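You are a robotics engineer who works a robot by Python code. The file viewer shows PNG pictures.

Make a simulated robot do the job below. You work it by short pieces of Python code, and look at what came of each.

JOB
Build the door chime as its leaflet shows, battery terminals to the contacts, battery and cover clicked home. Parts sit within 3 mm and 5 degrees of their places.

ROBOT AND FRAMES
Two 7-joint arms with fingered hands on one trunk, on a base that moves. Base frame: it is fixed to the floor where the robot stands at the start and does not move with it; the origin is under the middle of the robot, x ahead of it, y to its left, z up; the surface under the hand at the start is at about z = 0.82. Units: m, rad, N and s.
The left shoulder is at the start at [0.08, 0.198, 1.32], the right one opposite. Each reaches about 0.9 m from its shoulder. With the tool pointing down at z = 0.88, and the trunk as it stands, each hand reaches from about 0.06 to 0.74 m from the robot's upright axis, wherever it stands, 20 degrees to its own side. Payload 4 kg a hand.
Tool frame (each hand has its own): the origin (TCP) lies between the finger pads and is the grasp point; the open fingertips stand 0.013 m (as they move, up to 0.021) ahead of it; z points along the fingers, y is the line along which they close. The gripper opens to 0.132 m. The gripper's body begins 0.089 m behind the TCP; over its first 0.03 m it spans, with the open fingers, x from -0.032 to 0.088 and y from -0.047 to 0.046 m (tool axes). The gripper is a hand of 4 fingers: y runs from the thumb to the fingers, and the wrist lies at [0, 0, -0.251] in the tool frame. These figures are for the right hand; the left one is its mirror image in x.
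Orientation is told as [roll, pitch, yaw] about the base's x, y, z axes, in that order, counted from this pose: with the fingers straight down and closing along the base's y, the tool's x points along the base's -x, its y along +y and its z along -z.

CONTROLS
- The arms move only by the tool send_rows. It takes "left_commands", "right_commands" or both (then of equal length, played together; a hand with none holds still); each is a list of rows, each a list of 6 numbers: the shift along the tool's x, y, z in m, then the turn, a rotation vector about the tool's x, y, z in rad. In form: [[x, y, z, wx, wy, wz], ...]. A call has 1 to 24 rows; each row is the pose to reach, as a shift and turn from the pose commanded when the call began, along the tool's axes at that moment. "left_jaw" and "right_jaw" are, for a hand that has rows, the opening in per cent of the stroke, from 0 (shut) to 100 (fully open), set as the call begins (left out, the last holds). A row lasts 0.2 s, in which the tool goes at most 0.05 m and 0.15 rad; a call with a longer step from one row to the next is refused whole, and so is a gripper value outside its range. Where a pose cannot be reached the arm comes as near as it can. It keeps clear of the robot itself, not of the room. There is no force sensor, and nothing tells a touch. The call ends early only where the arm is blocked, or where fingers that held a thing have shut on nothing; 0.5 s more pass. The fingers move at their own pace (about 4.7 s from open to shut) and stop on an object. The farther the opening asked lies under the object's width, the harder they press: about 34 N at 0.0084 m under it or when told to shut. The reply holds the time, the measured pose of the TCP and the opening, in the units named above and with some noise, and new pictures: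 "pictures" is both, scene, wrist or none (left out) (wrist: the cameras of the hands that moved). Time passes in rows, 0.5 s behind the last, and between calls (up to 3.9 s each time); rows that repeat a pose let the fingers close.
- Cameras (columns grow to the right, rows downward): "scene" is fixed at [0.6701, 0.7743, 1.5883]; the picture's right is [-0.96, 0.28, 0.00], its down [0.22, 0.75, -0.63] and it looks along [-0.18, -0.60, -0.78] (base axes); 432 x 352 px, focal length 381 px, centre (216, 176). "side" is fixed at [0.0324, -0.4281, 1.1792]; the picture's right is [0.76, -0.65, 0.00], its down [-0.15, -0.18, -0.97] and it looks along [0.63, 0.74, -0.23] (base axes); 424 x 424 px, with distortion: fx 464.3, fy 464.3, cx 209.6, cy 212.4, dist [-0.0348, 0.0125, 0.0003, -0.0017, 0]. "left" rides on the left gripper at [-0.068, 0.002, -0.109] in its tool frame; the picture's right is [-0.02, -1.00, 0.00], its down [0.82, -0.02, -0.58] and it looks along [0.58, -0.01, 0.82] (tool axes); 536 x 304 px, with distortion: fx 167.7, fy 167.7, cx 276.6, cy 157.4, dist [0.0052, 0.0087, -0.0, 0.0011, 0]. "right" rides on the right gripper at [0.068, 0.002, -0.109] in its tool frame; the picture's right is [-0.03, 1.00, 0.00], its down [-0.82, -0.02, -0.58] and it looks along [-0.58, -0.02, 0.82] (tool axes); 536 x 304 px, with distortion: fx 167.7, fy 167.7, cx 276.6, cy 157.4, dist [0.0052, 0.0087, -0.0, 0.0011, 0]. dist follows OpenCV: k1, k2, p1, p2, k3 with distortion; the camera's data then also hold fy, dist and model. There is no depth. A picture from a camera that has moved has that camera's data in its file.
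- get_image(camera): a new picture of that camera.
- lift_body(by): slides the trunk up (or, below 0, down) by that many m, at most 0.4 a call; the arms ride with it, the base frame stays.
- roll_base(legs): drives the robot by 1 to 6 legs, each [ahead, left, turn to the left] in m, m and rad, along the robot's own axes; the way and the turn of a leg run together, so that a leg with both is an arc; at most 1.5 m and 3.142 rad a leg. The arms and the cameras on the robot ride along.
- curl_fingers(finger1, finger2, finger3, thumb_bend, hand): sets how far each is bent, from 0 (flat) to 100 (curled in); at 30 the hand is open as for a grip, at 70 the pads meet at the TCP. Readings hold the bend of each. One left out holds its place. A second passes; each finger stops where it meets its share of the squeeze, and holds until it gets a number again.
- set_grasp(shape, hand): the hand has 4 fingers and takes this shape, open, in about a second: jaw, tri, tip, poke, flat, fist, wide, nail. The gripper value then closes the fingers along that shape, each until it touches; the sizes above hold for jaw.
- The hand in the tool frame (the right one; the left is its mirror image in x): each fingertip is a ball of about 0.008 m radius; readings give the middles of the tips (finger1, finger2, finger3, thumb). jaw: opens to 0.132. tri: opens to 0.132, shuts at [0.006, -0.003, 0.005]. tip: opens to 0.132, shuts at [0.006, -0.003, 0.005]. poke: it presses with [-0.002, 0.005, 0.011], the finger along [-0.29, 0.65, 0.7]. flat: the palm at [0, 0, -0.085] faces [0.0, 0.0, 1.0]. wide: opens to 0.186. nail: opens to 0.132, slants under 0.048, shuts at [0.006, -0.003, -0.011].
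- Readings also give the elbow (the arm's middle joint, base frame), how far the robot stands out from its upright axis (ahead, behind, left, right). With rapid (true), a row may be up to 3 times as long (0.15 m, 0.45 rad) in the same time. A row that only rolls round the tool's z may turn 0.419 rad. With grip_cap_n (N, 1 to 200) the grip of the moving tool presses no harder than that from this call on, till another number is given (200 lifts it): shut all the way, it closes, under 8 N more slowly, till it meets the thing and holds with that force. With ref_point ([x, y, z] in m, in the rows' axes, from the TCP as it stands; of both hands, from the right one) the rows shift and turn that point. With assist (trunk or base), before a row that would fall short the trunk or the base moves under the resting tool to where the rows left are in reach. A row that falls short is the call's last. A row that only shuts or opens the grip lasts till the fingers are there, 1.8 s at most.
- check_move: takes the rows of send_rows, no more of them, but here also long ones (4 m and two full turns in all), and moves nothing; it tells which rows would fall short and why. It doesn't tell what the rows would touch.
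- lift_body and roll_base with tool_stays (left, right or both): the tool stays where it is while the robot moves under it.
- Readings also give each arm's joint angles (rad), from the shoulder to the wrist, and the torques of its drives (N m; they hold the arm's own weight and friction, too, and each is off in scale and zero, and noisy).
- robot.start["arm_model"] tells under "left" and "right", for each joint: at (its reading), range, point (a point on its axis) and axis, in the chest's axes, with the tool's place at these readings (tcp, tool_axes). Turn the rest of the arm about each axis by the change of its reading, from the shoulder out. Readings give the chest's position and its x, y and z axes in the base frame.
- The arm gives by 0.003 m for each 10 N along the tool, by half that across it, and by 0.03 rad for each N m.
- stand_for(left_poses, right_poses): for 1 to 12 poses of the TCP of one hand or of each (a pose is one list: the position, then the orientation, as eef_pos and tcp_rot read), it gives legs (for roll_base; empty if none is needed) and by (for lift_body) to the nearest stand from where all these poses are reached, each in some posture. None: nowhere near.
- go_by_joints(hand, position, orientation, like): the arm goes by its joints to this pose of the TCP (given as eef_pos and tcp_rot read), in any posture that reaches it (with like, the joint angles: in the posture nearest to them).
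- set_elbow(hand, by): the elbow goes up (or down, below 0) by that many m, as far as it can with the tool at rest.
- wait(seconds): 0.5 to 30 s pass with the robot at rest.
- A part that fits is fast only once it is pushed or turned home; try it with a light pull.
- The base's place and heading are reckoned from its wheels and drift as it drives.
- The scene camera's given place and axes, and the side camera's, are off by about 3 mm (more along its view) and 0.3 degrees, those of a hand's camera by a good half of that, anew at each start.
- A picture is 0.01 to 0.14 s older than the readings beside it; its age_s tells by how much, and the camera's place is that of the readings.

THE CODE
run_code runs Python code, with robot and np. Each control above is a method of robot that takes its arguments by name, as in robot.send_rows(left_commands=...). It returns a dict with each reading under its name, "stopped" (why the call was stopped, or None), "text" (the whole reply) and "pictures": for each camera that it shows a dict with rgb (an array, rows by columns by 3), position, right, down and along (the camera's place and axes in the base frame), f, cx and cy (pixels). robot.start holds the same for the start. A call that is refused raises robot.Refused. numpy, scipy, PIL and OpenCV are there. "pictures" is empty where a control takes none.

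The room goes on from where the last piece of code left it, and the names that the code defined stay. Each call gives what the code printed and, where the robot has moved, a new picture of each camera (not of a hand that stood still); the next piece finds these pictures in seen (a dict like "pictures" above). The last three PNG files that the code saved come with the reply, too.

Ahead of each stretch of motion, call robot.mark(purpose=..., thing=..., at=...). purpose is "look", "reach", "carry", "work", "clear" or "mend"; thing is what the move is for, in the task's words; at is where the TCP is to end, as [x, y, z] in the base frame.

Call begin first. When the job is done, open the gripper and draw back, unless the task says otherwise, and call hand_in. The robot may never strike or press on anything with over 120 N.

Request:
begin()

```text
The code runs in /workdir/runs/start0.
clock: 0.0
left_eef_pos: [0.4047, 0.3427, 0.9854]
left_tcp_rot: [0.0, 0.001, 0.0]
left_gripper_width: 0.1319
left_shape: jaw
left_bend: [30.0, 30.0, 30.0, 30.0]
left_fingertips: [[-0.0178, 0.0736, 0.0051], [0.0179, 0.0739, 0.0052], [0.0181, -0.0732, 0.0047], [-0.0177, -0.0739, 0.0054]]
left_joint angles: [0.421, -0.621, 1.665, 1.011, 1.257, -2.82, 2.407]
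left_joint torques: [-0.69, 7.03, 12.5, 7.35, -0.1, -0.02, 0.02]
left_elbow: [0.1422, 0.2227, 1.1304]
right_eef_pos: [0.6309, 0.0171, 1.1025]
right_tcp_rot: [0.0, -0.001, 0.001]
right_gripper_width: 0.132
right_shape: jaw
right_bend: [30.0, 30.0, 30.0, 30.0]
right_fingertips: [[0.0179, 0.0745, 0.0057], [-0.0173, 0.074, 0.0048], [-0.018, -0.0737, 0.0048], [0.0181, -0.074, 0.0042]]
right_joint angles: [-0.372, 0.902, 0.675, 0.457, 1.939, 2.759, 0.74]
right_joint torques: [0.05, 20.23, 12.07, 5.91, 0.07, 0.02, -0.04]
right_elbow: [0.3575, -0.0889, 1.2539]
trunk travel left (down, up): [-0.729, 0.111]
robot x, y, heading: [0.0009, -0.0002, -0.003]
stands out: [0.693, 0.275, 0.426, 0.284]
chest position: [0.003, 0.0014, 1.3197]
chest axes: [[1.0, 0.0, -0.0026], [0.0, 1.0, -0.001], [0.0026, 0.001, 1.0]]
at 0 s; pictures: scene, right, left, side
```

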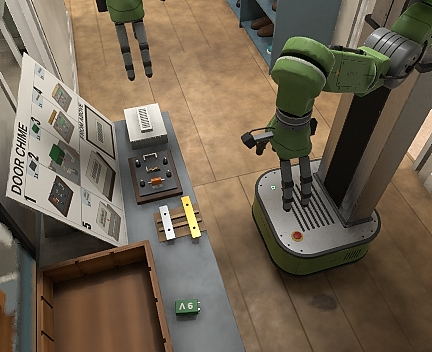

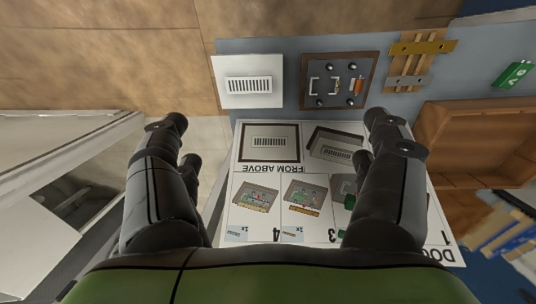

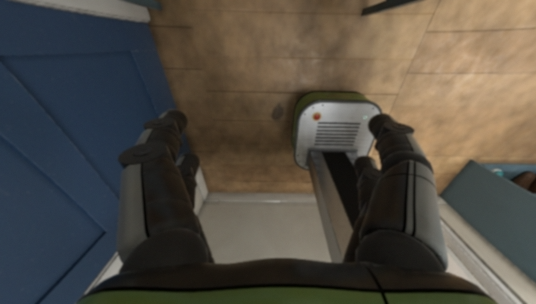

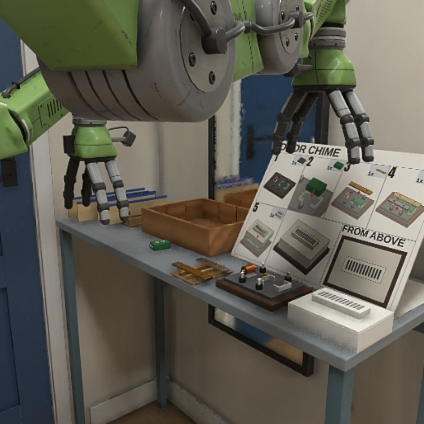

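```python
from PIL import Image
import cv2, json
print(robot.start.keys())
P=robot.start['pictures']
for k,v in P.items():
    print(k,{a:(b if a!='rgb' else b.shape) for a,b in v.items()})
def up(img,box=None,s=4,name='a.png'):
    if box: img=img[box[1]:box[3],box[0]:box[2]]
    o=cv2.resize(np.asarray(img),None,fx=s,fy=s,interpolation=cv2.INTER_CUBIC)
    Image.fromarray(np.clip(o,0,255).astype(np.uint8)).save(name)
up(P['side']['rgb'],(220,130,424,350),5,'a.png')
up(P['scene']['rgb'],(0,40,230,340),4,'b.png')
up(P['right']['rgb'][::-1,::-1],(30,20,350,300),4,'c.png')
print(robot.start['arm_model'])
```

```text
dict_keys(['stopped', 'text', 'clock', 'left_eef_pos', 'left_tcp_rot', 'left_gripper_width', 'left_shape', 'left_bend', 'left_fingertips', 'left_joint angles', 'left_joint torques', 'left_elbow', 'right_eef_pos', 'right_tcp_rot', 'right_gripper_width', 'right_shape', 'right_bend', 'right_fingertips', 'right_joint angles', 'right_joint torques', 'right_elbow', 'trunk travel left (down, up)', 'robot x, y, heading', 'stands out', 'chest position', 'chest axes', 'pictures', 'arm_model'])
scene {'position': array([0.6701, 0.7743, 1.5883]), 'right': array([-0.9589,  0.2837,  0.    ]), 'down': array([ 0.2212,  0.7477, -0.6261]), 'along': array([-0.1776, -0.6004, -0.7797]), 'f': 381.2, 'cx': 216.0, 'cy': 176.0, 'age_s': 0.024, 'rgb': (352, 432, 3)}
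right {'position': array([0.5638, 0.0179, 1.212 ]), 'right': array([ 0.025 ,  0.9997, -0.001 ]), 'down': array([ 0.817 , -0.0199,  0.5764]), 'along': array([ 0.5762, -0.0153, -0.8173]), 'f': 167.7, 'cx': 276.6, 'cy': 157.4, 'fy': 167.7, 'dist': array([ 0.0052,  0.0087, -0.    ,  0.0011,  0.    ]), 'model': 'radial', 'age_s': 0.04, 'rgb': (304, 536, 3)}
left {'position': array([0.4723, 0.3437, 1.0951]), 'right': array([ 2.580e-02, -9.997e-01, -6.000e-04]), 'down': array([-0.8164, -0.0213,  0.5772]), 'along': array([-0.577 , -0.0144, -0.8166]), 'f': 167.7, 'cx': 276.6, 'cy': 157.4, 'fy': 167.7, 'dist': array([ 0.0052,  0.0087, -0.    ,  0.0011,  0.    ]), 'model': 'radial', 'age_s': 0.035, 'rgb': (304, 536, 3)}
side {'position': array([ 0.0324, -0.4281,  1.1792]), 'right': array([ 0.7634, -0.646 ,  0.    ]), 'down': array([-0.1511, -0.1786, -0.9723]), 'along': array([ 0.6281,  0.7422, -0.2339]), 'f': 464.3, 'cx': 209.6, 'cy': 212.4, 'fy': 464.3, 'dist': array([-0.0348,  0.0125,  0.0003, -0.0017,  0.    ]), 'model': 'radial', 'age_s': 0.045, 'rgb': (424, 424, 3)}
{'left': {'at': [0.42045, -0.62186, 1.66435, 1.01072, 1.25699, -2.82028, 2.40698], 'range': [[-1.8675, 1.8675], [-1.15192, 2.16421], [-0.45379, 1.65806], [0.03491, 2.56563], [-2.86234, 2.86234], [-2.86234, 2.86234], [-3.00197, 3.00197]], 'point': [[0.0764, 0.1961, 0.1006], [0.0766, 0.1962, 0.0005], [-0.0123, 0.1564, -0.1362], [0.1368, 0.2231, -0.1893], [0.231, 0.2652, -0.1757], [0.3985, 0.3401, -0.0789], [0.3989, 0.3403, -0.1489]], 'axis': [[-0.0026, -0.001, 1.0], [0.4081, -0.9129, 0.0001], [0.4081, -0.9129, 0.0001], [0.4081, -0.9129, 0.0001], [-0.8076, -0.3611, -0.4663], [-0.6455, -0.5813, 0.4954], [-0.0051, -0.0026, 1.0]], 'slides': [False, False, False, False, False, False, False], 'tcp': [0.3998, 0.3408, -0.3303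], 'tool_axes': [[-1.0, 0.0006, -0.0051], [0.0006, 1.0, 0.0026], [0.0051, 0.0026, -1.0]]}, 'right': {'at': [-0.37088, 0.90234, 0.67527, 0.45658, 1.93976, 2.75884, 0.74037], 'range': [[-1.8675, 1.8675], [-1.15192, 2.16421], [-0.45379, 1.65806], [0.03491, 2.56563], [-2.86234, 2.86234], [-2.86234, 2.86234], [-3.00197, 3.00197]], 'point': [[0.0764, -0.1989, 0.1002], [0.0766, -0.1988, 0.0001], [0.1997, -0.1509, -0.1036], [0.3559, -0.0902, -0.066], [0.4523, -0.0527, -0.0543], [0.625, 0.0145, 0.039], [0.6253, 0.0146, -0.031]], 'axis': [[0.0026, 0.001, -1.0], [0.3625, -0.932, 0.0], [0.3625, -0.932, 0.0], [0.3625, -0.932, 0.0], [0.8326, 0.3238, 0.4494], [0.6415, 0.5846, -0.4967], [0.0043, 0.0012, -1.0]], 'slides': [False, False, False, False, False, False, False], 'tcp': [0.6261, 0.0148, -0.2124], 'tool_axes': [[-1.0, 0.0001, -0.0043], [0.0001, 1.0, 0.0012], [0.0043, 0.0012, -1.0]]}}
at 0 s; pictures: a.png, b.png, c.png
```

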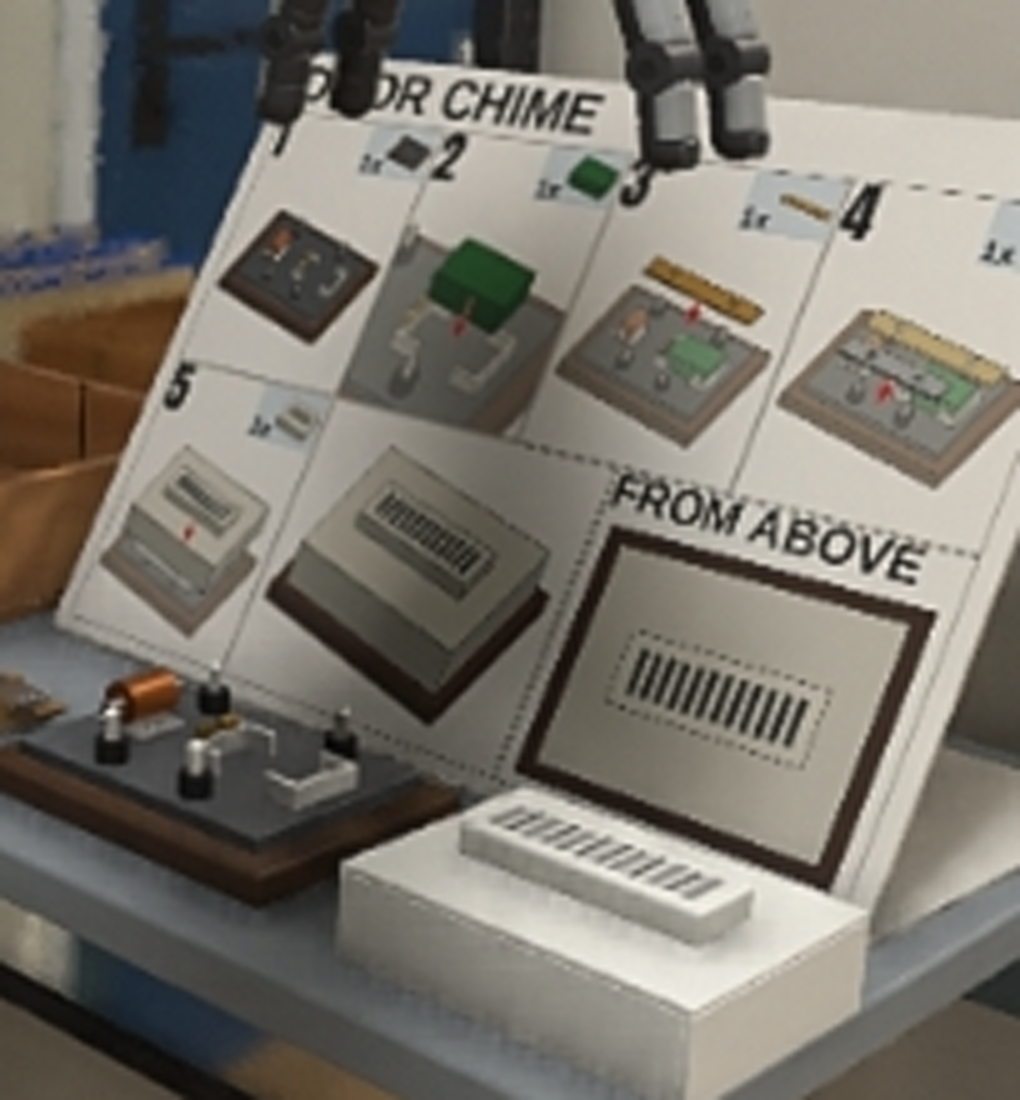

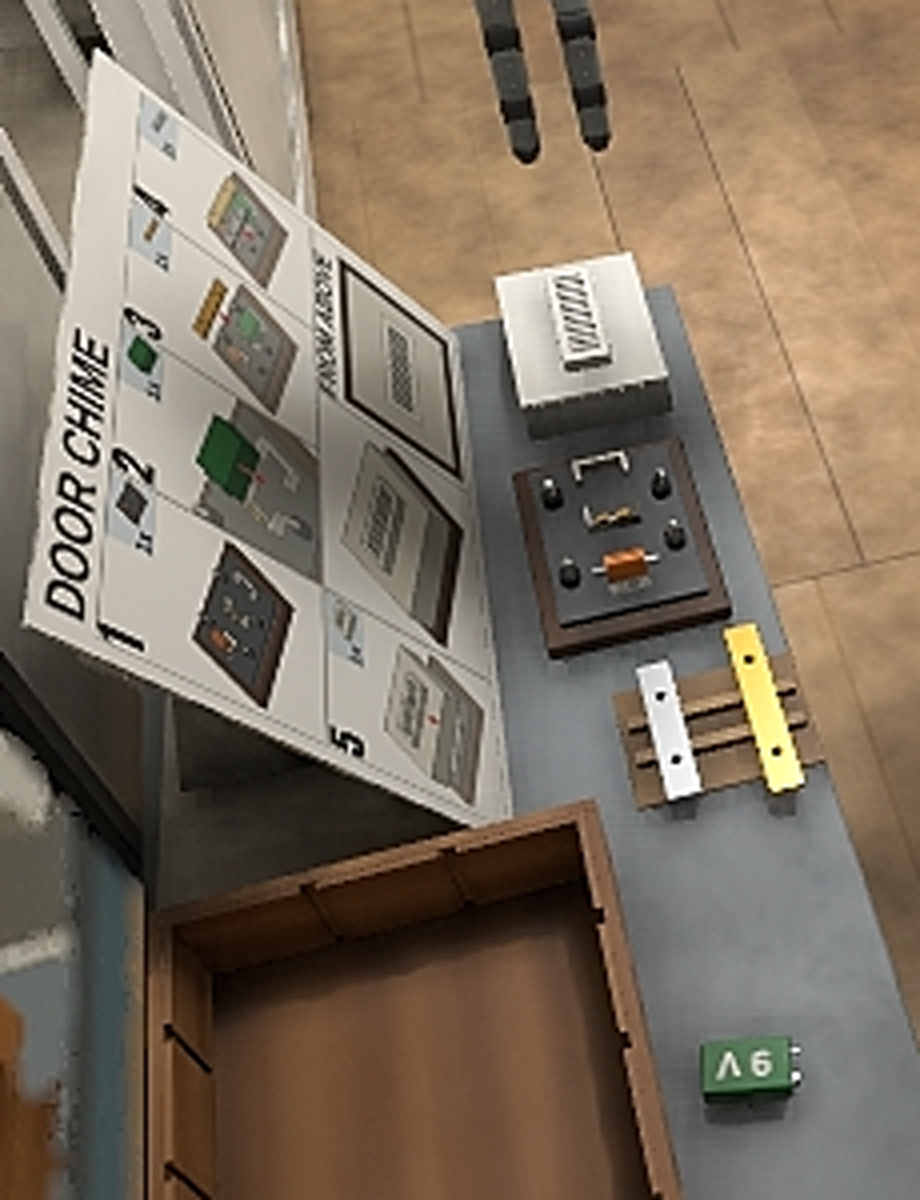

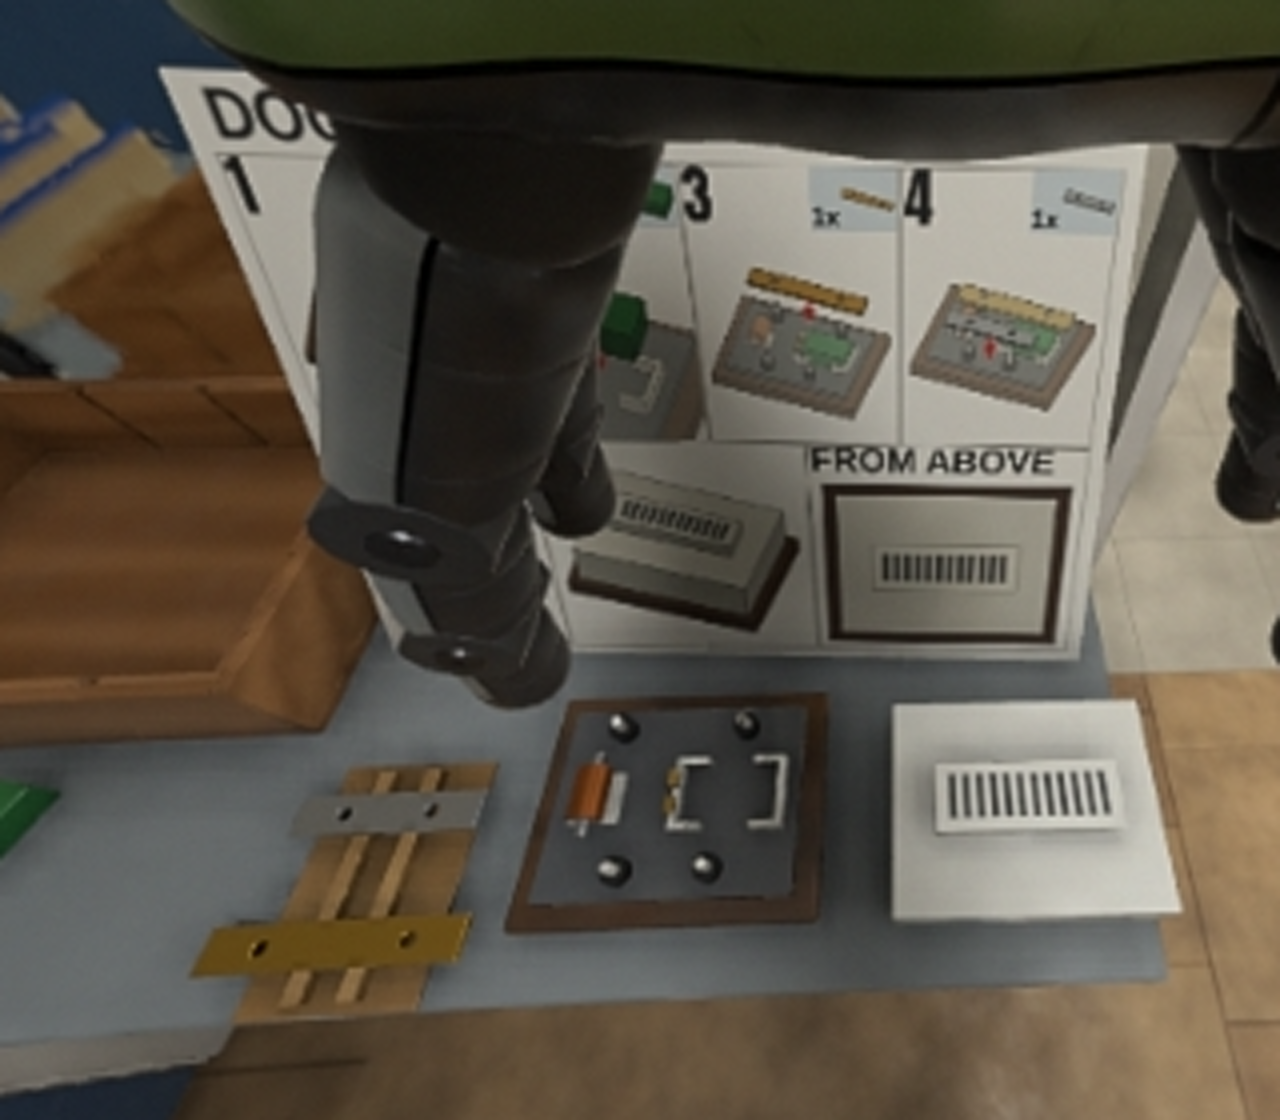

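```python
from scipy.spatial.transform import Rotation as Rot
def grab(cam,n=6):
    acc=None
    for i in range(n):
        r=robot.get_image(camera=cam); p=r['pictures'][cam]
        acc=p['rgb'].astype(np.float32) if acc is None else acc+p['rgb']
    p=dict(p); p['rgb']=acc/n
    return p
def KD(p):
    K=np.array([[p['f'],0,p['cx']],[0,p.get('fy',p['f']),p['cy']],[0,0,1.]])
    return K,np.array(p.get('dist',np.zeros(5)),float)
def Rc(p):
    M=np.array([p['right'],p['down'],p['along']],float)
    u,s,vt=np.linalg.svd(M); return u@vt
def proj(p,X):
    X=np.atleast_2d(np.array(X,float)); K,D=KD(p)
    Xc=(X-p['position'])@Rc(p).T
    x=Xc[:,0]/Xc[:,2]; y=Xc[:,1]/Xc[:,2]; r2=x*x+y*y
    k=1+D[0]*r2+D[1]*r2*r2+D[4]*r2**3
    xd=x*k+2*D[2]*x*y+D[3]*(r2+2*x*x); yd=y*k+D[2]*(r2+2*y*y)+2*D[3]*x*y
    return np.stack([K[0,0]*xd+K[0,2],K[1,1]*yd+K[1,2]],1)
def ray(p,uv):
    K,D=KD(p)
    n=cv2.undistortPoints(np.array(uv,float).reshape(1,1,2),K,D).ravel()
    d=Rc(p).T@np.array([n[0],n[1],1]); return d/np.linalg.norm(d)
def onz(p,uv,z):
    d=ray(p,uv); o=np.array(p['position']); return o+d*(z-o[2])/d[2]
def tri(obs):
    A=np.zeros((3,3));b=np.zeros(3)
    for p,uv in obs:
        d=ray(p,uv);M=np.eye(3)-np.outer(d,d);A+=M;b+=M@p['position']
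    X=np.linalg.solve(A,b)
    return X,[np.round(proj(p,X)[0]-uv,2) for p,uv in obs]
def ortho(p,z,xr,yr,res=0.0005,grid=0.02):
    # picture: up = +x, left = +y
    xs=np.arange(xr[1],xr[0],-res); ys=np.arange(yr[1],yr[0],-res)
    XX,YY=np.meshgrid(xs,ys,indexing='ij')
    uv=proj(p,np.stack([XX.ravel(),YY.ravel(),np.full(XX.size,z)],1)).reshape(*XX.shape,2).astype(np.float32)
    o=cv2.remap(np.asarray(p['rgb'],np.float32),uv[...,0],uv[...,1],cv2.INTER_CUBIC)
    o=np.clip(o,0,255).astype(np.uint8).copy()
    if grid:
        for x in np.arange(np.ceil(xr[0]/grid)*grid,xr[1],grid):
            r=int(round((xr[1]-x)/res)); cv2.putText(o,'%.2f'%x,(0,r+4),0,0.4,(255,255,0),1)
            for y in np.arange(np.ceil(yr[0]/grid)*grid,yr[1],grid):
                c=int(round((yr[1]-y)/res)); cv2.drawMarker(o,(c,r),(0,255,255),0,5,1)
        for y in np.arange(np.ceil(yr[0]/grid)*grid,yr[1],grid):
            c=int(round((yr[1]-y)/res)); cv2.putText(o,'%.2f'%y,(c-14,12),0,0.4,(255,255,0),1)
    return o
def sv(o,n): Image.fromarray(np.clip(o,0,255).astype(np.uint8)).save(n)
def zoom(p,box,s=8,name=None,pts=None,gain=1.0,step=10):
    img=np.asarray(p['rgb'],np.float32)[box[1]:box[3],box[0]:box[2]]*gain
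    o=np.clip(cv2.resize(img,None,fx=s,fy=s,interpolation=cv2.INTER_CUBIC),0,255).astype(np.uint8).copy()
    f=lambda u,v:(int(round((u-box[0]+.5)*s-.5)),int(round((v-box[1]+.5)*s-.5)))
    for u in range(-(-box[0]//step)*step,box[2],step):
        c=f(u,0)[0]; cv2.line(o,(c,0),(c,6),(255,255,0),1); cv2.putText(o,str(u),(c-12,18),0,0.4,(255,255,0),1)
        for v in range(-(-box[1]//step)*step,box[3],step):
            cv2.circle(o,f(u,v),1,(0,255,255),-1)
    for v in range(-(-box[1]//step)*step,box[3],step):
        r=f(0,v)[1]; cv2.line(o,(0,r),(6,r),(255,255,0),1); cv2.putText(o,str(v),(8,r+4),0,0.4,(255,255,0),1)
    if pts is not None:
        for u,v in proj(p,pts): cv2.drawMarker(o,f(u,v),(255,0,255),0,9,1)
    if name: sv(o,name)
    return o
S0=grab('scene');D0=grab('side');R0=grab('right')
print(robot.get_image(camera='scene')['text'])
sv(ortho(S0,0.82,(0.48,0.76),(-0.08,0.52),0.0005),'a.png')
sv(ortho(R0,0.82,(0.48,0.76),(-0.08,0.52),0.0005),'b.png')
sv(ortho(D0,0.82,(0.48,0.76),(-0.08,0.52),0.0005),'c.png')
```

```text
taken
at 0 s; pictures: a.png, b.png, c.png
```

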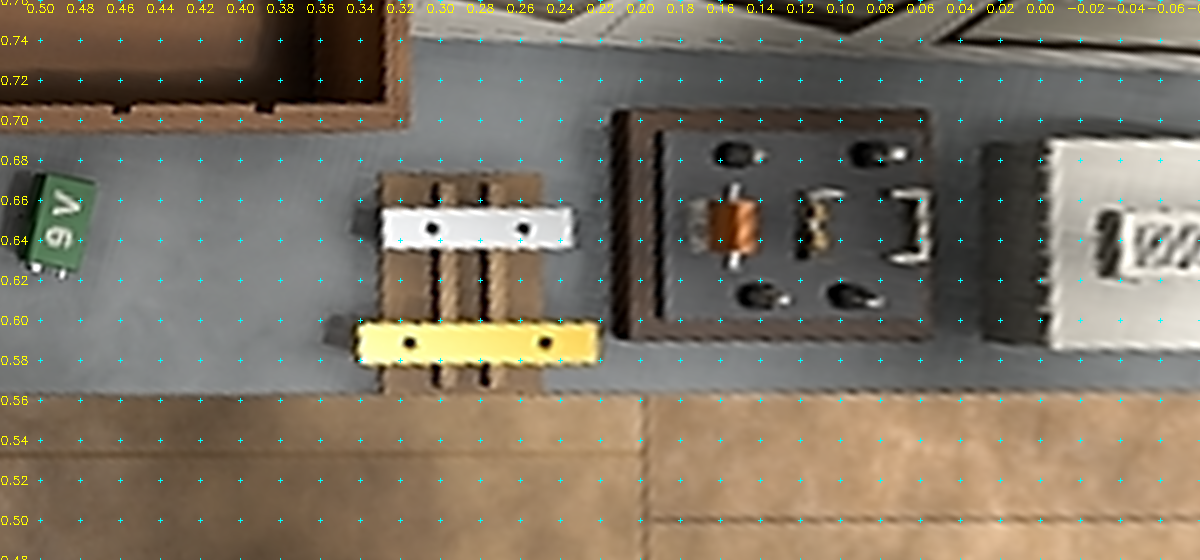

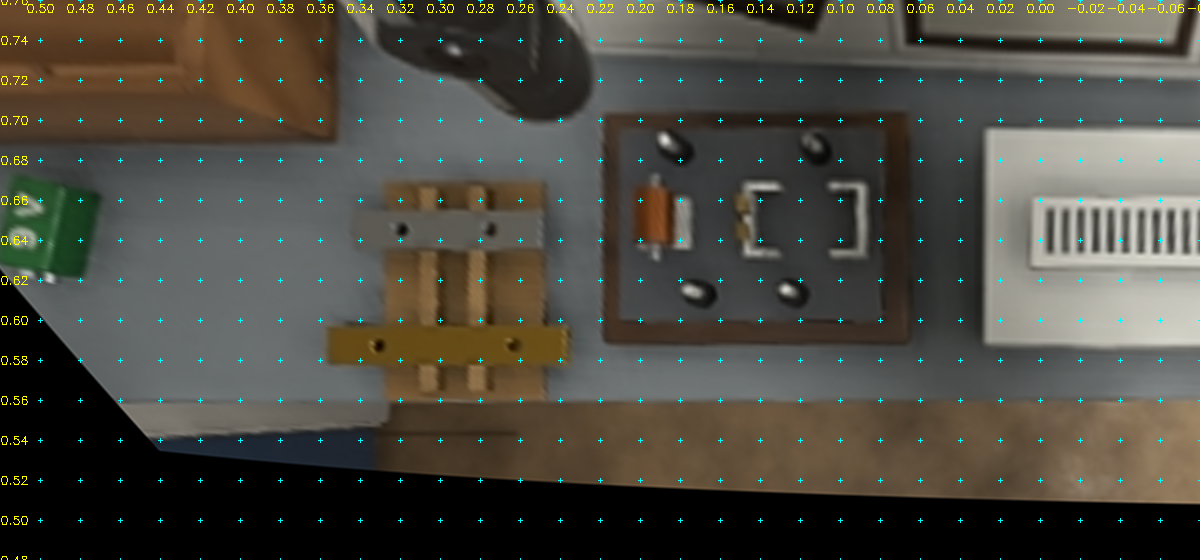

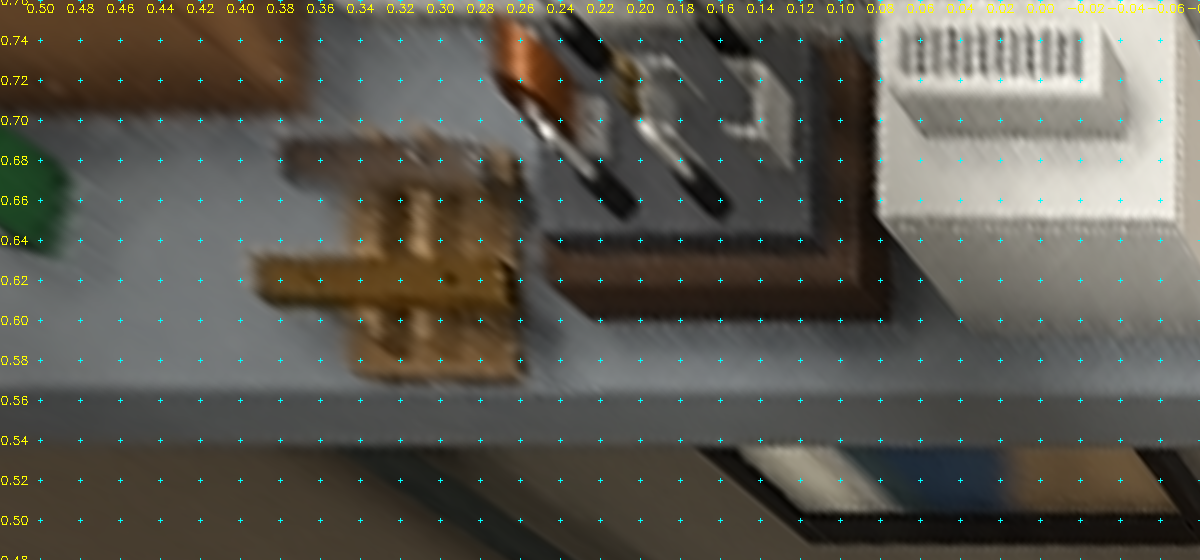

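```python
zoom(S0,(115,135,215,245),11,'a.png')
zoom(R0,(290,25,470,120),8,'b.png',gain=1.3)
zoom(D0,(140,225,320,320),8,'c.png',gain=1.3)
```

```text
at 0 s; pictures: a.png, b.png, c.png
```

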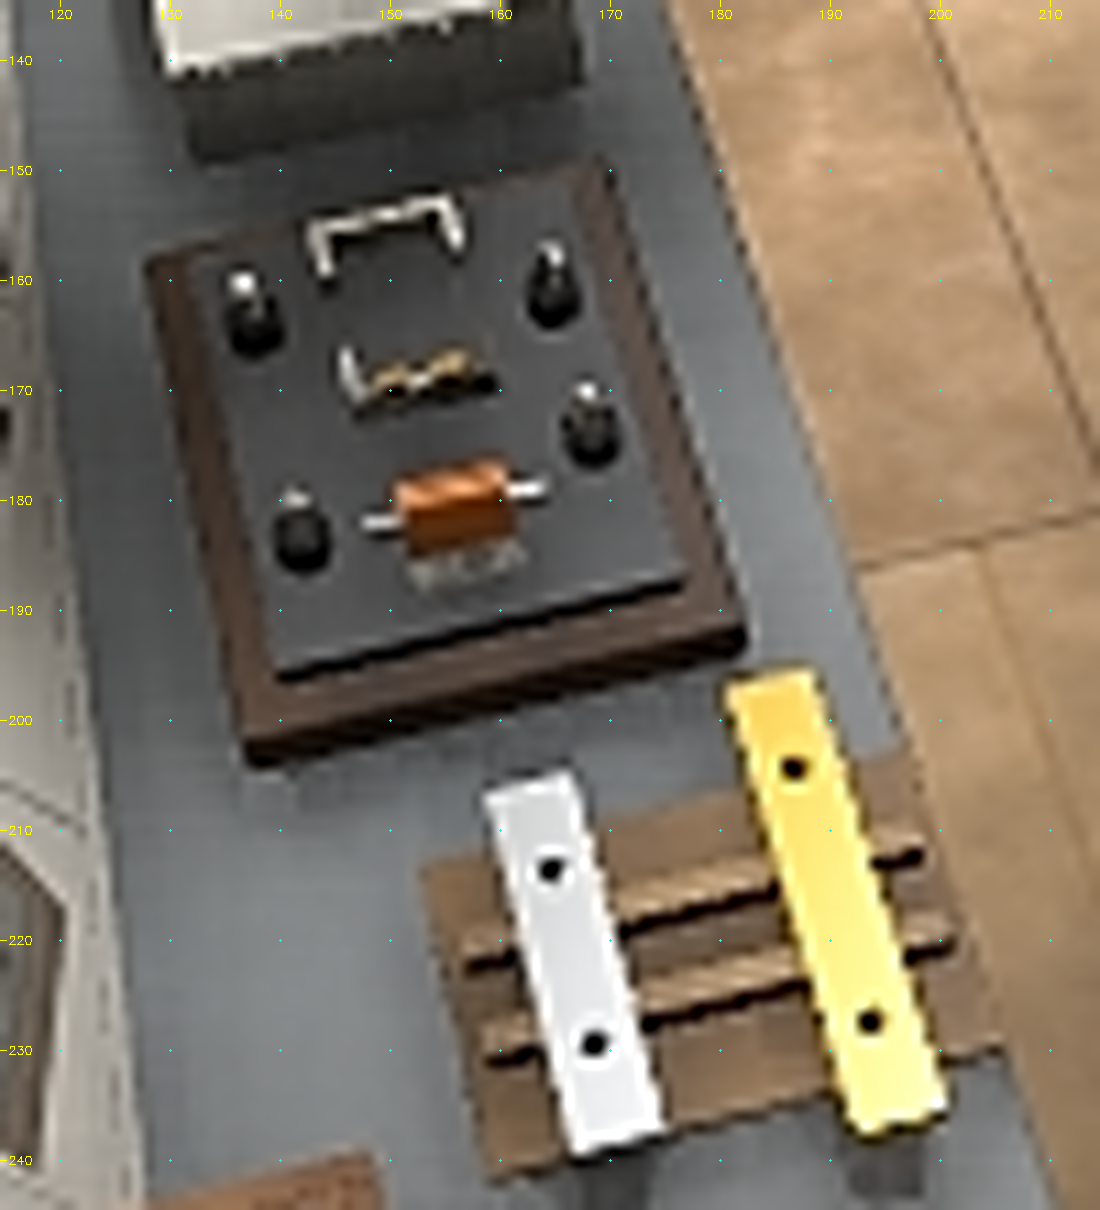

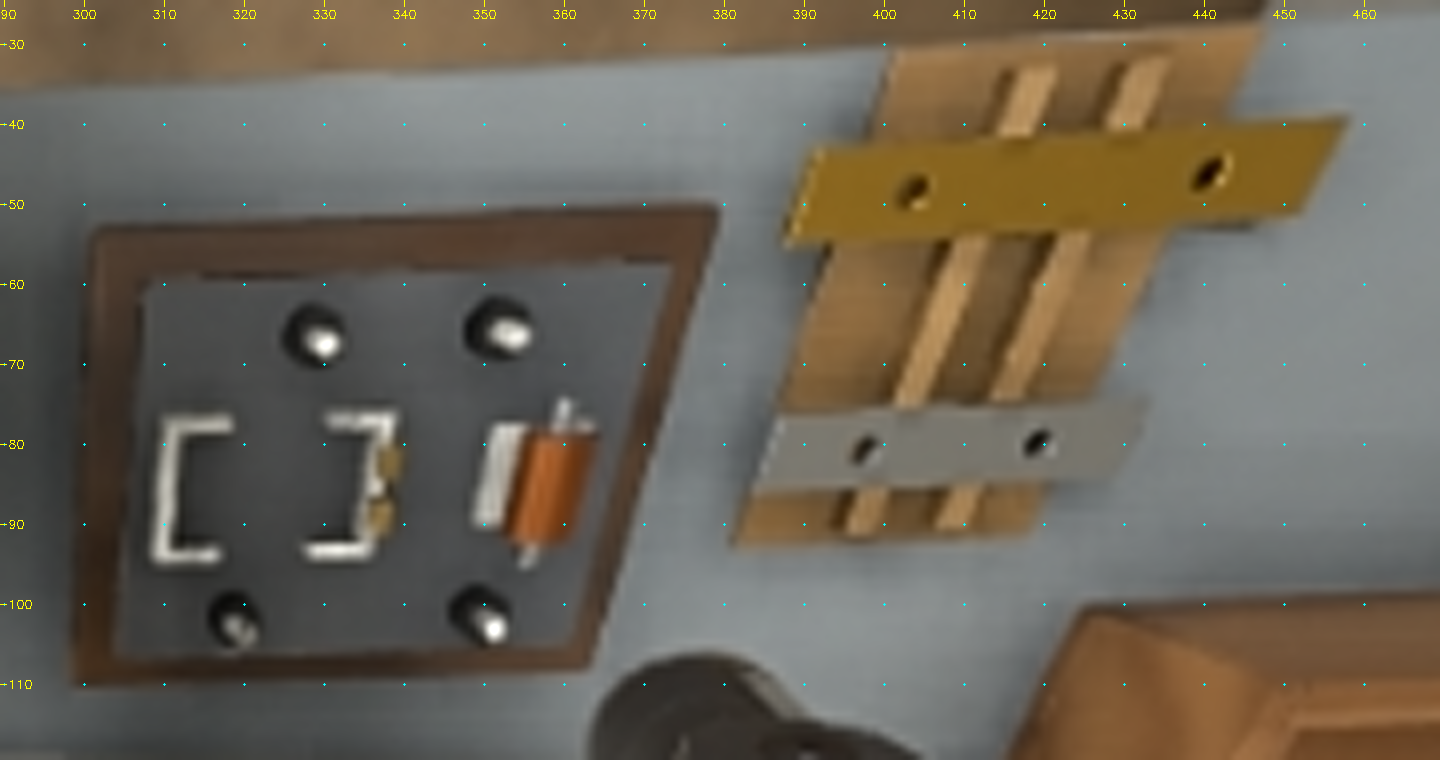

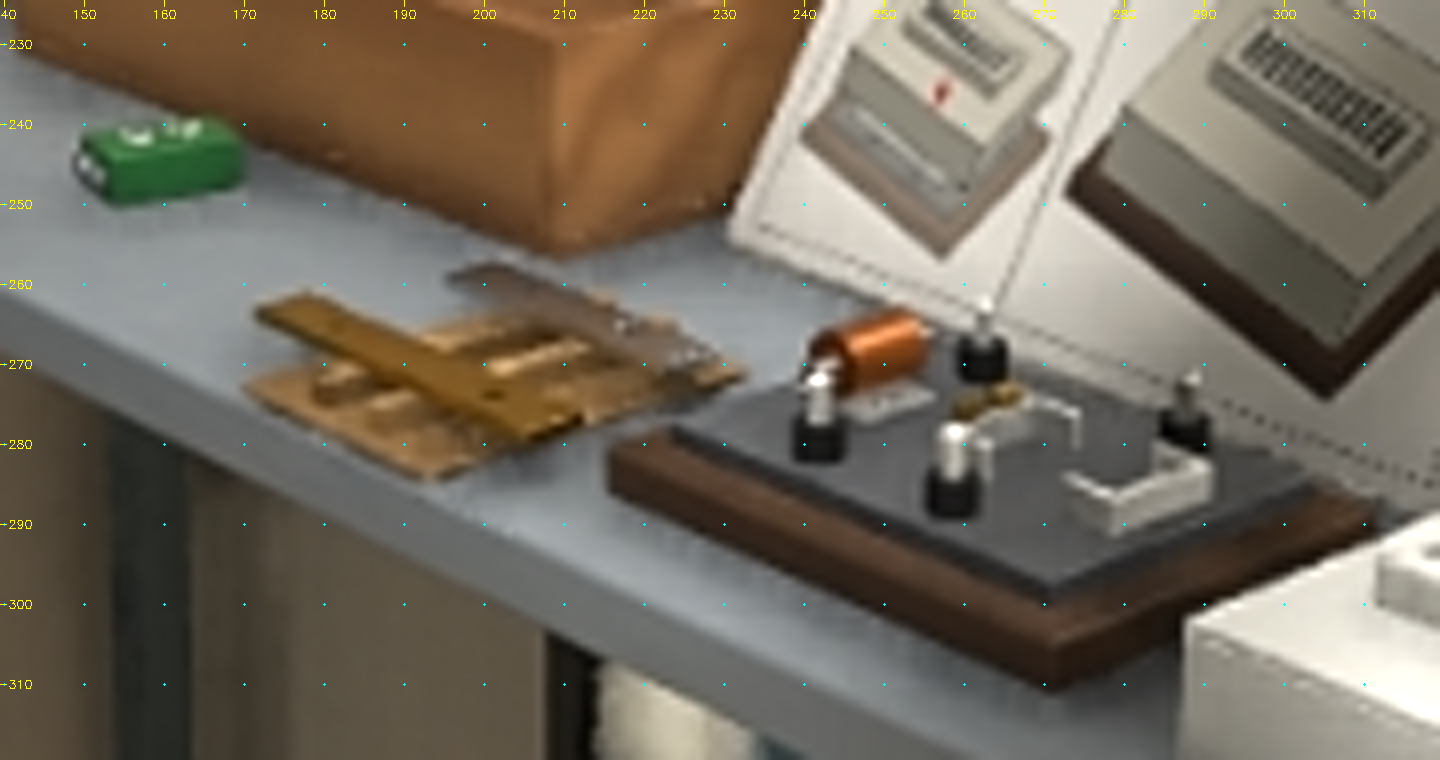

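```python
def cat(*ims):
    h=max(i.shape[0] for i in ims)
    return np.hstack([np.pad(i,((0,h-i.shape[0]),(0,4),(0,0))) for i in ims])
sv(cat(zoom(S0,(115,95,180,155),10),zoom(S0,(165,285,215,330),13)),'a.png')
sv(cat(zoom(R0,(200,40,295,120),8),zoom(R0,(480,45,536,100),11,gain=1.3)),'b.png')
zoom(D0,(275,270,424,380),8,'c.png',gain=1.1)
```

```text
at 0 s; pictures: a.png, b.png, c.png
```

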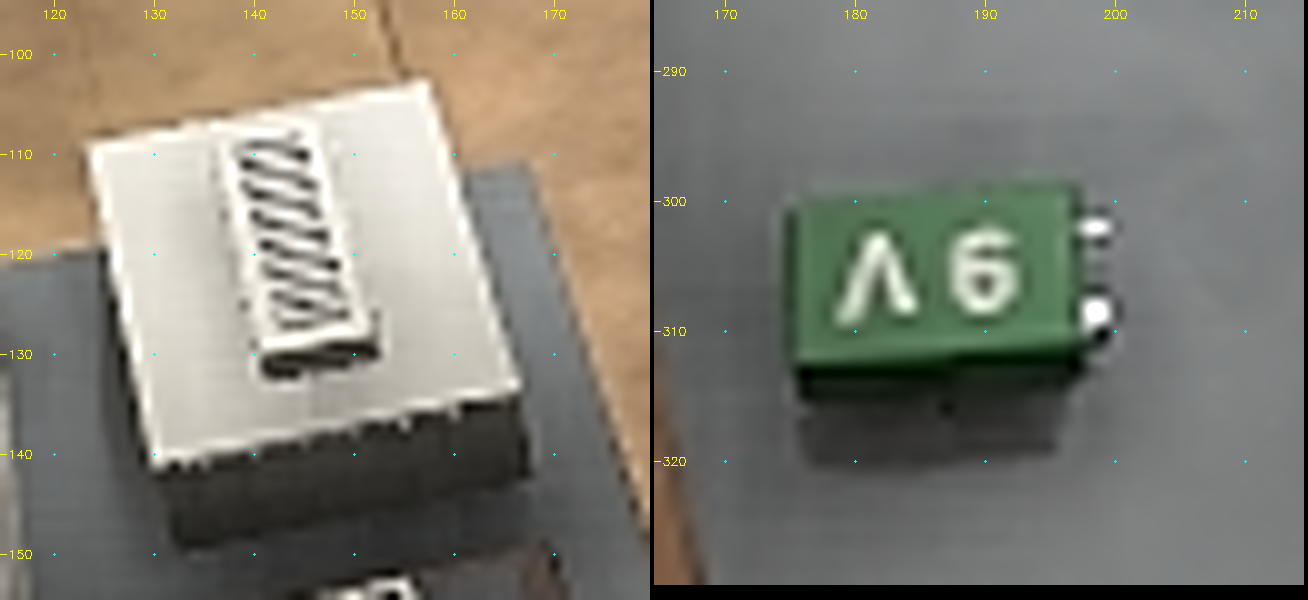

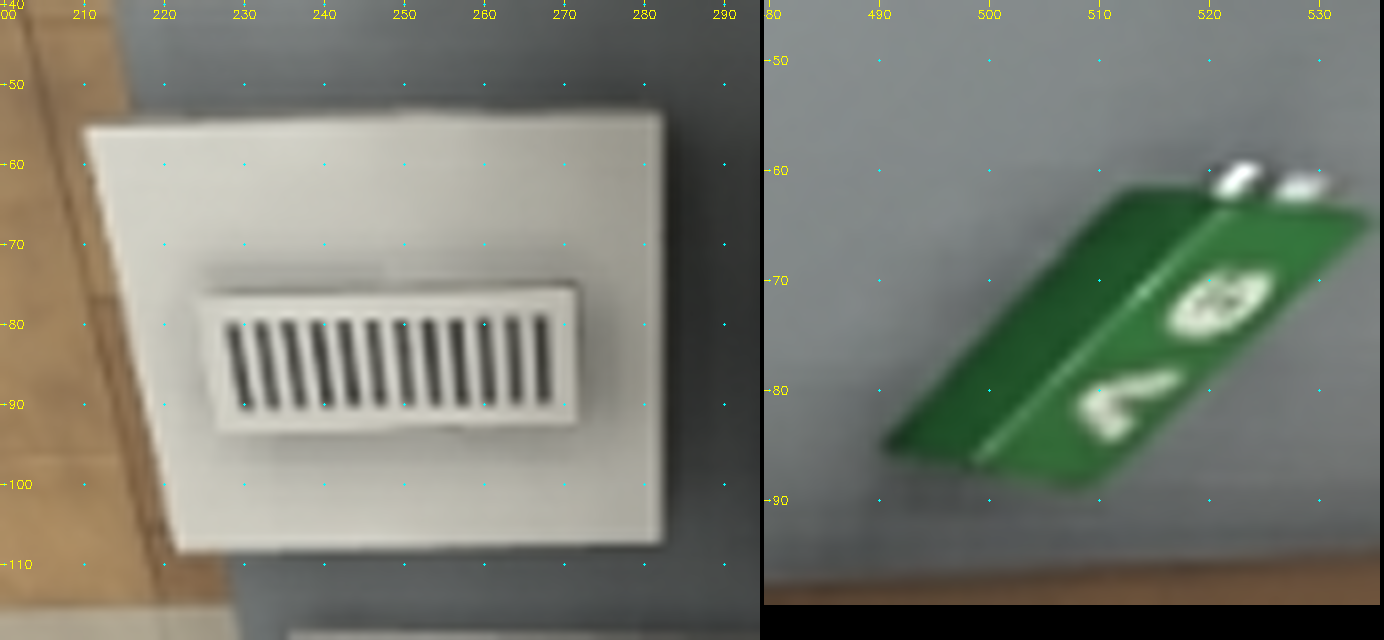

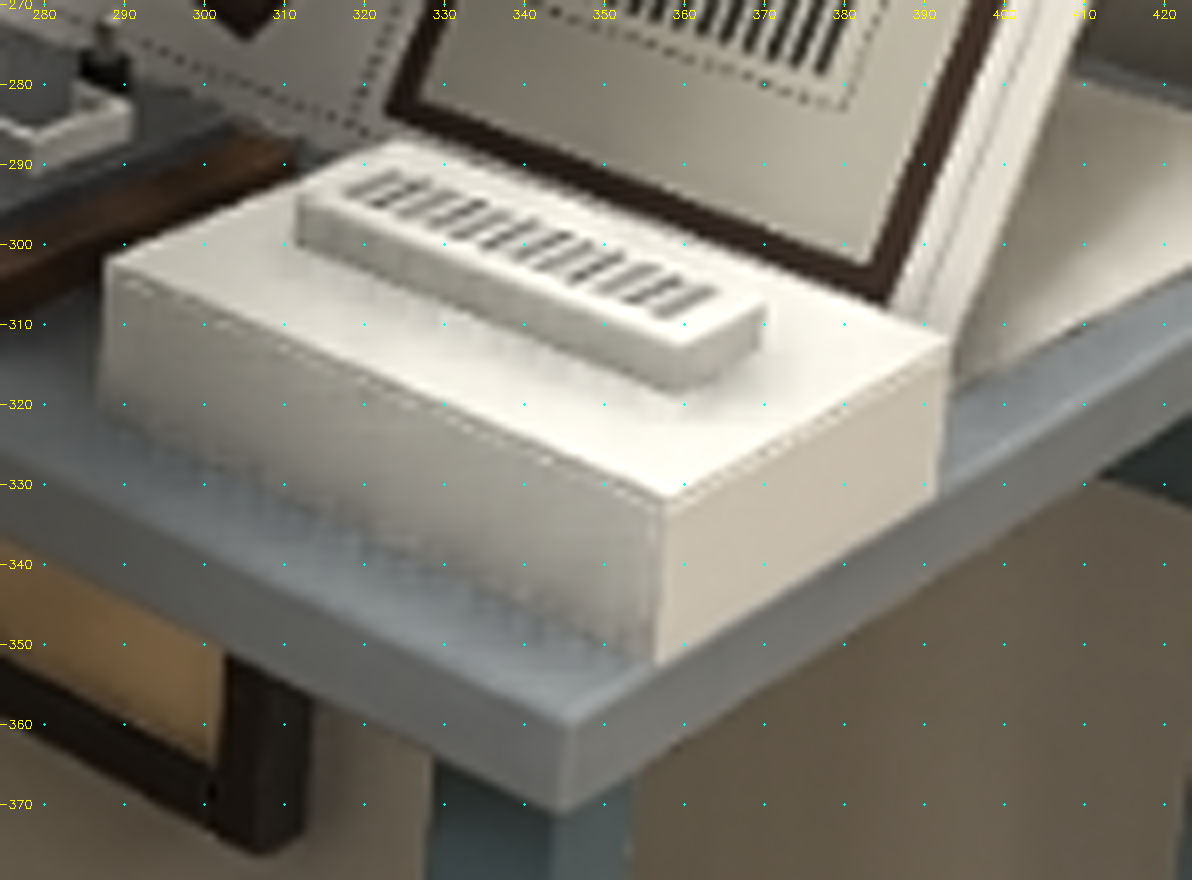

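```python
F0={
'cov_nl':dict(S=(166.8,133.6),R=(282.3,53.6),D=(287.7,302.3)),
'cov_nr':dict(S=(157.5,102.6),R=(209.8,55.3),D=(357.7,331.7)),
'cov_fr':dict(S=(123.2,108.8),R=(221.6,108.5),D=(393.2,312)),
'cov_fl':dict(S=(130,141.5),R=(282.2,107.2),D=(324,286.5)),
'rid_nl':dict(S=(152.3,127.8),R=(271.6,75.3),D=(311.7,294.6)),
'rid_nr':dict(S=(146.5,106),R=(224,76.7),D=(359.5,312.8)),
'rid_fr':dict(S=(136.3,107.8),R=(226.8,93.4),D=(370.3,307.3)),
'rid_fl':dict(S=(140.6,129.8),R=(271.5,92.4)),
'bas_nl':dict(S=(182.5,191),R=(379.5,50),D=(215.7,280.8)),
'bas_nr':dict(S=(169.5,148.7),R=(301.3,53),D=(271,305)),
'bas_fr':dict(S=(127.5,158),R=(298.8,110.3),D=(312,287.5)),
'bas_fl':dict(S=(136.7,202),R=(363.3,108)),
'pla_nl':dict(S=(176.5,186.8),R=(373.7,57.2),D=(223.5,277.5)),
'pla_nr':dict(S=(166,150),R=(307.5,59.2),D=(271,297.5)),
'pla_fr':dict(S=(131.5,157.7),R=(303.7,106.5),D=(303,283)),
'pla_fl':dict(S=(139.5,195.5),R=(360.7,105)),
'pin_nl':dict(S=(168,170),R=(354,66.3),D=(242,271.5)),
'pin_nr':dict(S=(165,157.3),R=(330.3,67.4),D=(258.7,278)),
'pin_fr':dict(S=(136.7,160.2),R=(320.3,104),D=(288.3,271.5)),
'pin_fl':dict(S=(141.3,179.7),R=(351.4,103),D=(262.7,262.5)),
'bh_r':dict(S=(186.7,204.3),R=(404,48),D=(201,273.7)),
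'bh_l':dict(S=(193.6,227.3),R=(441,46),D=(182,265)),
'sh_r':dict(S=(164.6,213.5),R=(398,80.6)),
'sh_l':dict(S=(168.6,229.4),R=(419.6,79.8)),
'tab':dict(S=(167.2,110.5),D=(345.5,359.5)),
'hol_nr':dict(S=(155.4,152.3),R=(309.8,76.4),D=(278.5,287.3)),
'hol_fr':dict(S=(142.4,155),R=(308.5,94.8),D=(290.8,282.5)),
'bat_nr':dict(S=(197,298.4),R=(521.7,63.3),D=(153.5,244.3)),
'bat_fr':dict(S=(175.2,299.8),R=(498.5,86.7),D=(169.8,241.8)),
'bat_fl':dict(S=(175.5,312.5),R=(509.5,89.3)),
'bat_nl':dict(S=(197.4,310.8),R=(535,64),D=(149.7,240.5)),
'rack_nl':dict(S=(206,229.8),R=(447.5,27.7),D=(170,272.5)),
'rack_nr':dict(S=(196.5,202.5),R=(401.3,30.7),D=(193,283.7)),
'rack_fr':dict(S=(152.7,213.3),R=(381,93),D=(232.7,271)),
}
C0=dict(S=S0,R=R0,D=D0)
X0={}
for k,o in F0.items():
    X,e=tri([(C0[c],uv) for c,uv in o.items()]); X0[k]=X; print(k,np.round(X,4),[tuple(a) for a in np.array(e).tolist()])
print('leaf top l',tri([(S0,(6,196)),(R0,(465.5,267))]))
print('leaf bot l',tri([(S0,(128,244.5)),(D0,(230.5,254.5))]))
print('tray corner',tri([(S0,(148.5,239.5)),(R0,(425.3,100)),(D0,(208,229))]))
L=[[0.648,0.495,0.84,0,0,-0.17],[0.645,0.11,0.86,0,0,-1.57],[0.68,0.135,0.86,0,0,-1.57],[0.59,0.27,0.84,0,0,-1.57]]
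Rr=[[0.638,-0.038,0.88,0,0,1.57],[0.645,0.135,0.89,0,0,1.57]]
print(robot.stand_for(left_poses=L,right_poses=Rr)['text'])
```

```text
cov_nl [0.5877 0.0286 0.8551] [(0.35, -0.64), (0.78, 1.07), (0.01, 0.86)]
cov_nr [ 0.5873 -0.1034  0.8555] [(0.43, -0.5), (0.83, 1.14), (0.03, 0.61)]
cov_fr [ 0.6863 -0.1041  0.8552] [(0.75, -0.33), (0.42, 1.35), (-0.12, 0.76)]
cov_fl [0.687  0.0288 0.8548] [(0.63, -0.91), (1.04, 1.4), (0.06, 1.47)]
rid_nl [0.6217 0.0073 0.8662] [(0.49, -0.57), (0.39, 1.44), (-0.41, 0.83)]
rid_nr [ 0.6214 -0.0829  0.8671] [(0.5, -0.26), (0.15, 1.26), (-0.42, 0.49)]
rid_fr [ 0.651  -0.0834  0.8672] [(0.33, -0.25), (0.15, 0.86), (-0.35, 0.5)]
rid_fl [0.653  0.0046 0.8622] [(0.77, 0.12), (-0.22, 1.07)]
bas_nl [0.5896 0.2131 0.8345] [(0.2, -0.98), (0.99, 1.44), (-0.4, 1.43)]
bas_nr [0.5896 0.0662 0.8356] [(0.55, -0.92), (1.17, 1.45), (0.18, 1.3)]
bas_fr [0.7026 0.0672 0.8357] [(0.66, -1.05), (0.89, 1.75), (-0.4, 1.77)]
bas_fl [0.7019 0.2136 0.829 ] [(1.02, 0.09), (-0.43, 1.07)]
pla_nl [0.6008 0.2022 0.8419] [(0.56, -0.94), (0.85, 1.75), (-0.22, 1.38)]
pla_nr [0.6    0.0766 0.8436] [(0.77, -0.71), (0.61, 1.79), (-0.07, 0.98)]
pla_fr [0.691  0.0777 0.8445] [(1.06, -1.05), (1.44, 1.78), (0.52, 1.81)]
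pla_fl [0.6921 0.202  0.8367] [(0.98, 0.08), (-0.42, 1.07)]
pin_nl [0.6115 0.1612 0.8632] [(0.47, -1.02), (1.39, 1.44), (0.11, 1.62)]
pin_nr [0.611  0.1178 0.8636] [(0.05, -1.02), (1.35, 0.94), (-0.09, 1.55)]
pin_fr [0.6802 0.1073 0.8624] [(0.7, -0.79), (0.61, 1.69), (-0.32, 1.34)]
pin_fl [0.6796 0.1725 0.8622] [(0.64, -0.9), (1.06, 1.53), (-0.01, 1.56)]
bh_r [0.5886 0.2563 0.8366] [(0.54, -0.98), (1.12, 1.7), (-0.11, 1.49)]
bh_l [0.589  0.3221 0.8363] [(0.32, -1.15), (1.24, 1.89), (-0.5, 1.66)]
sh_r [0.6443 0.2671 0.8326] [(0.83, -0.04), (-0.5, 1.02)]
sh_l [0.6445 0.3113 0.8312] [(0.75, -0.05), (-0.5, 0.91)]
tab [ 0.5641 -0.1012  0.8196] [(-0.09, -0.07), (-0.2, 0.11)]
hol_nr [0.6285 0.0837 0.8517] [(0.89, -0.94), (1.29, 1.67), (0.46, 1.45)]
hol_fr [0.663  0.084  0.8519] [(0.81, -0.79), (1.19, 1.34), (0.53, 1.33)]
bat_nr [0.6249 0.4847 0.8355] [(-0.24, -1.0), (2.83, 0.94), (-0.35, 1.65)]
bat_fr [0.6665 0.4754 0.8358] [(0.39, -1.1), (1.68, 1.79), (-0.45, 1.63)]
bat_fl [0.6717 0.5006 0.8305] [(0.54, -0.05), (-0.5, 0.56)]
bat_nl [0.6295 0.509  0.8369] [(0.21, -1.49), (3.6, 1.97), (-0.46, 2.28)]
rack_nl [0.5624 0.3287 0.8236] [(0.03, -1.21), (1.87, 1.51), (-0.45, 1.85)]
rack_nr [0.5627 0.2489 0.8238] [(0.64, -1.09), (1.53, 1.75), (0.15, 1.71)]
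rack_fr [0.6713 0.25   0.8236] [(0.56, -0.87), (1.33, 1.24), (0.21, 1.55)]
leaf top l (array([0.89421778, 0.32830018, 1.08047588]), [array([1.4 , 0.81]), array([-0.29,  1.46])])
leaf bot l (array([0.73833258, 0.32578019, 0.83121194]), [array([1.34, 0.66]), array([ 1.3 , -0.56])])
tray corner (array([0.68466741, 0.33831848, 0.87476438]), [array([ 3.16, -5.54]), array([13.51,  6.35]), array([ 2.84, 10.19])])
legs: [[0.225, 0.0, 0.0]]
by: 0.0
at 0 s; pictures: scene, side
```

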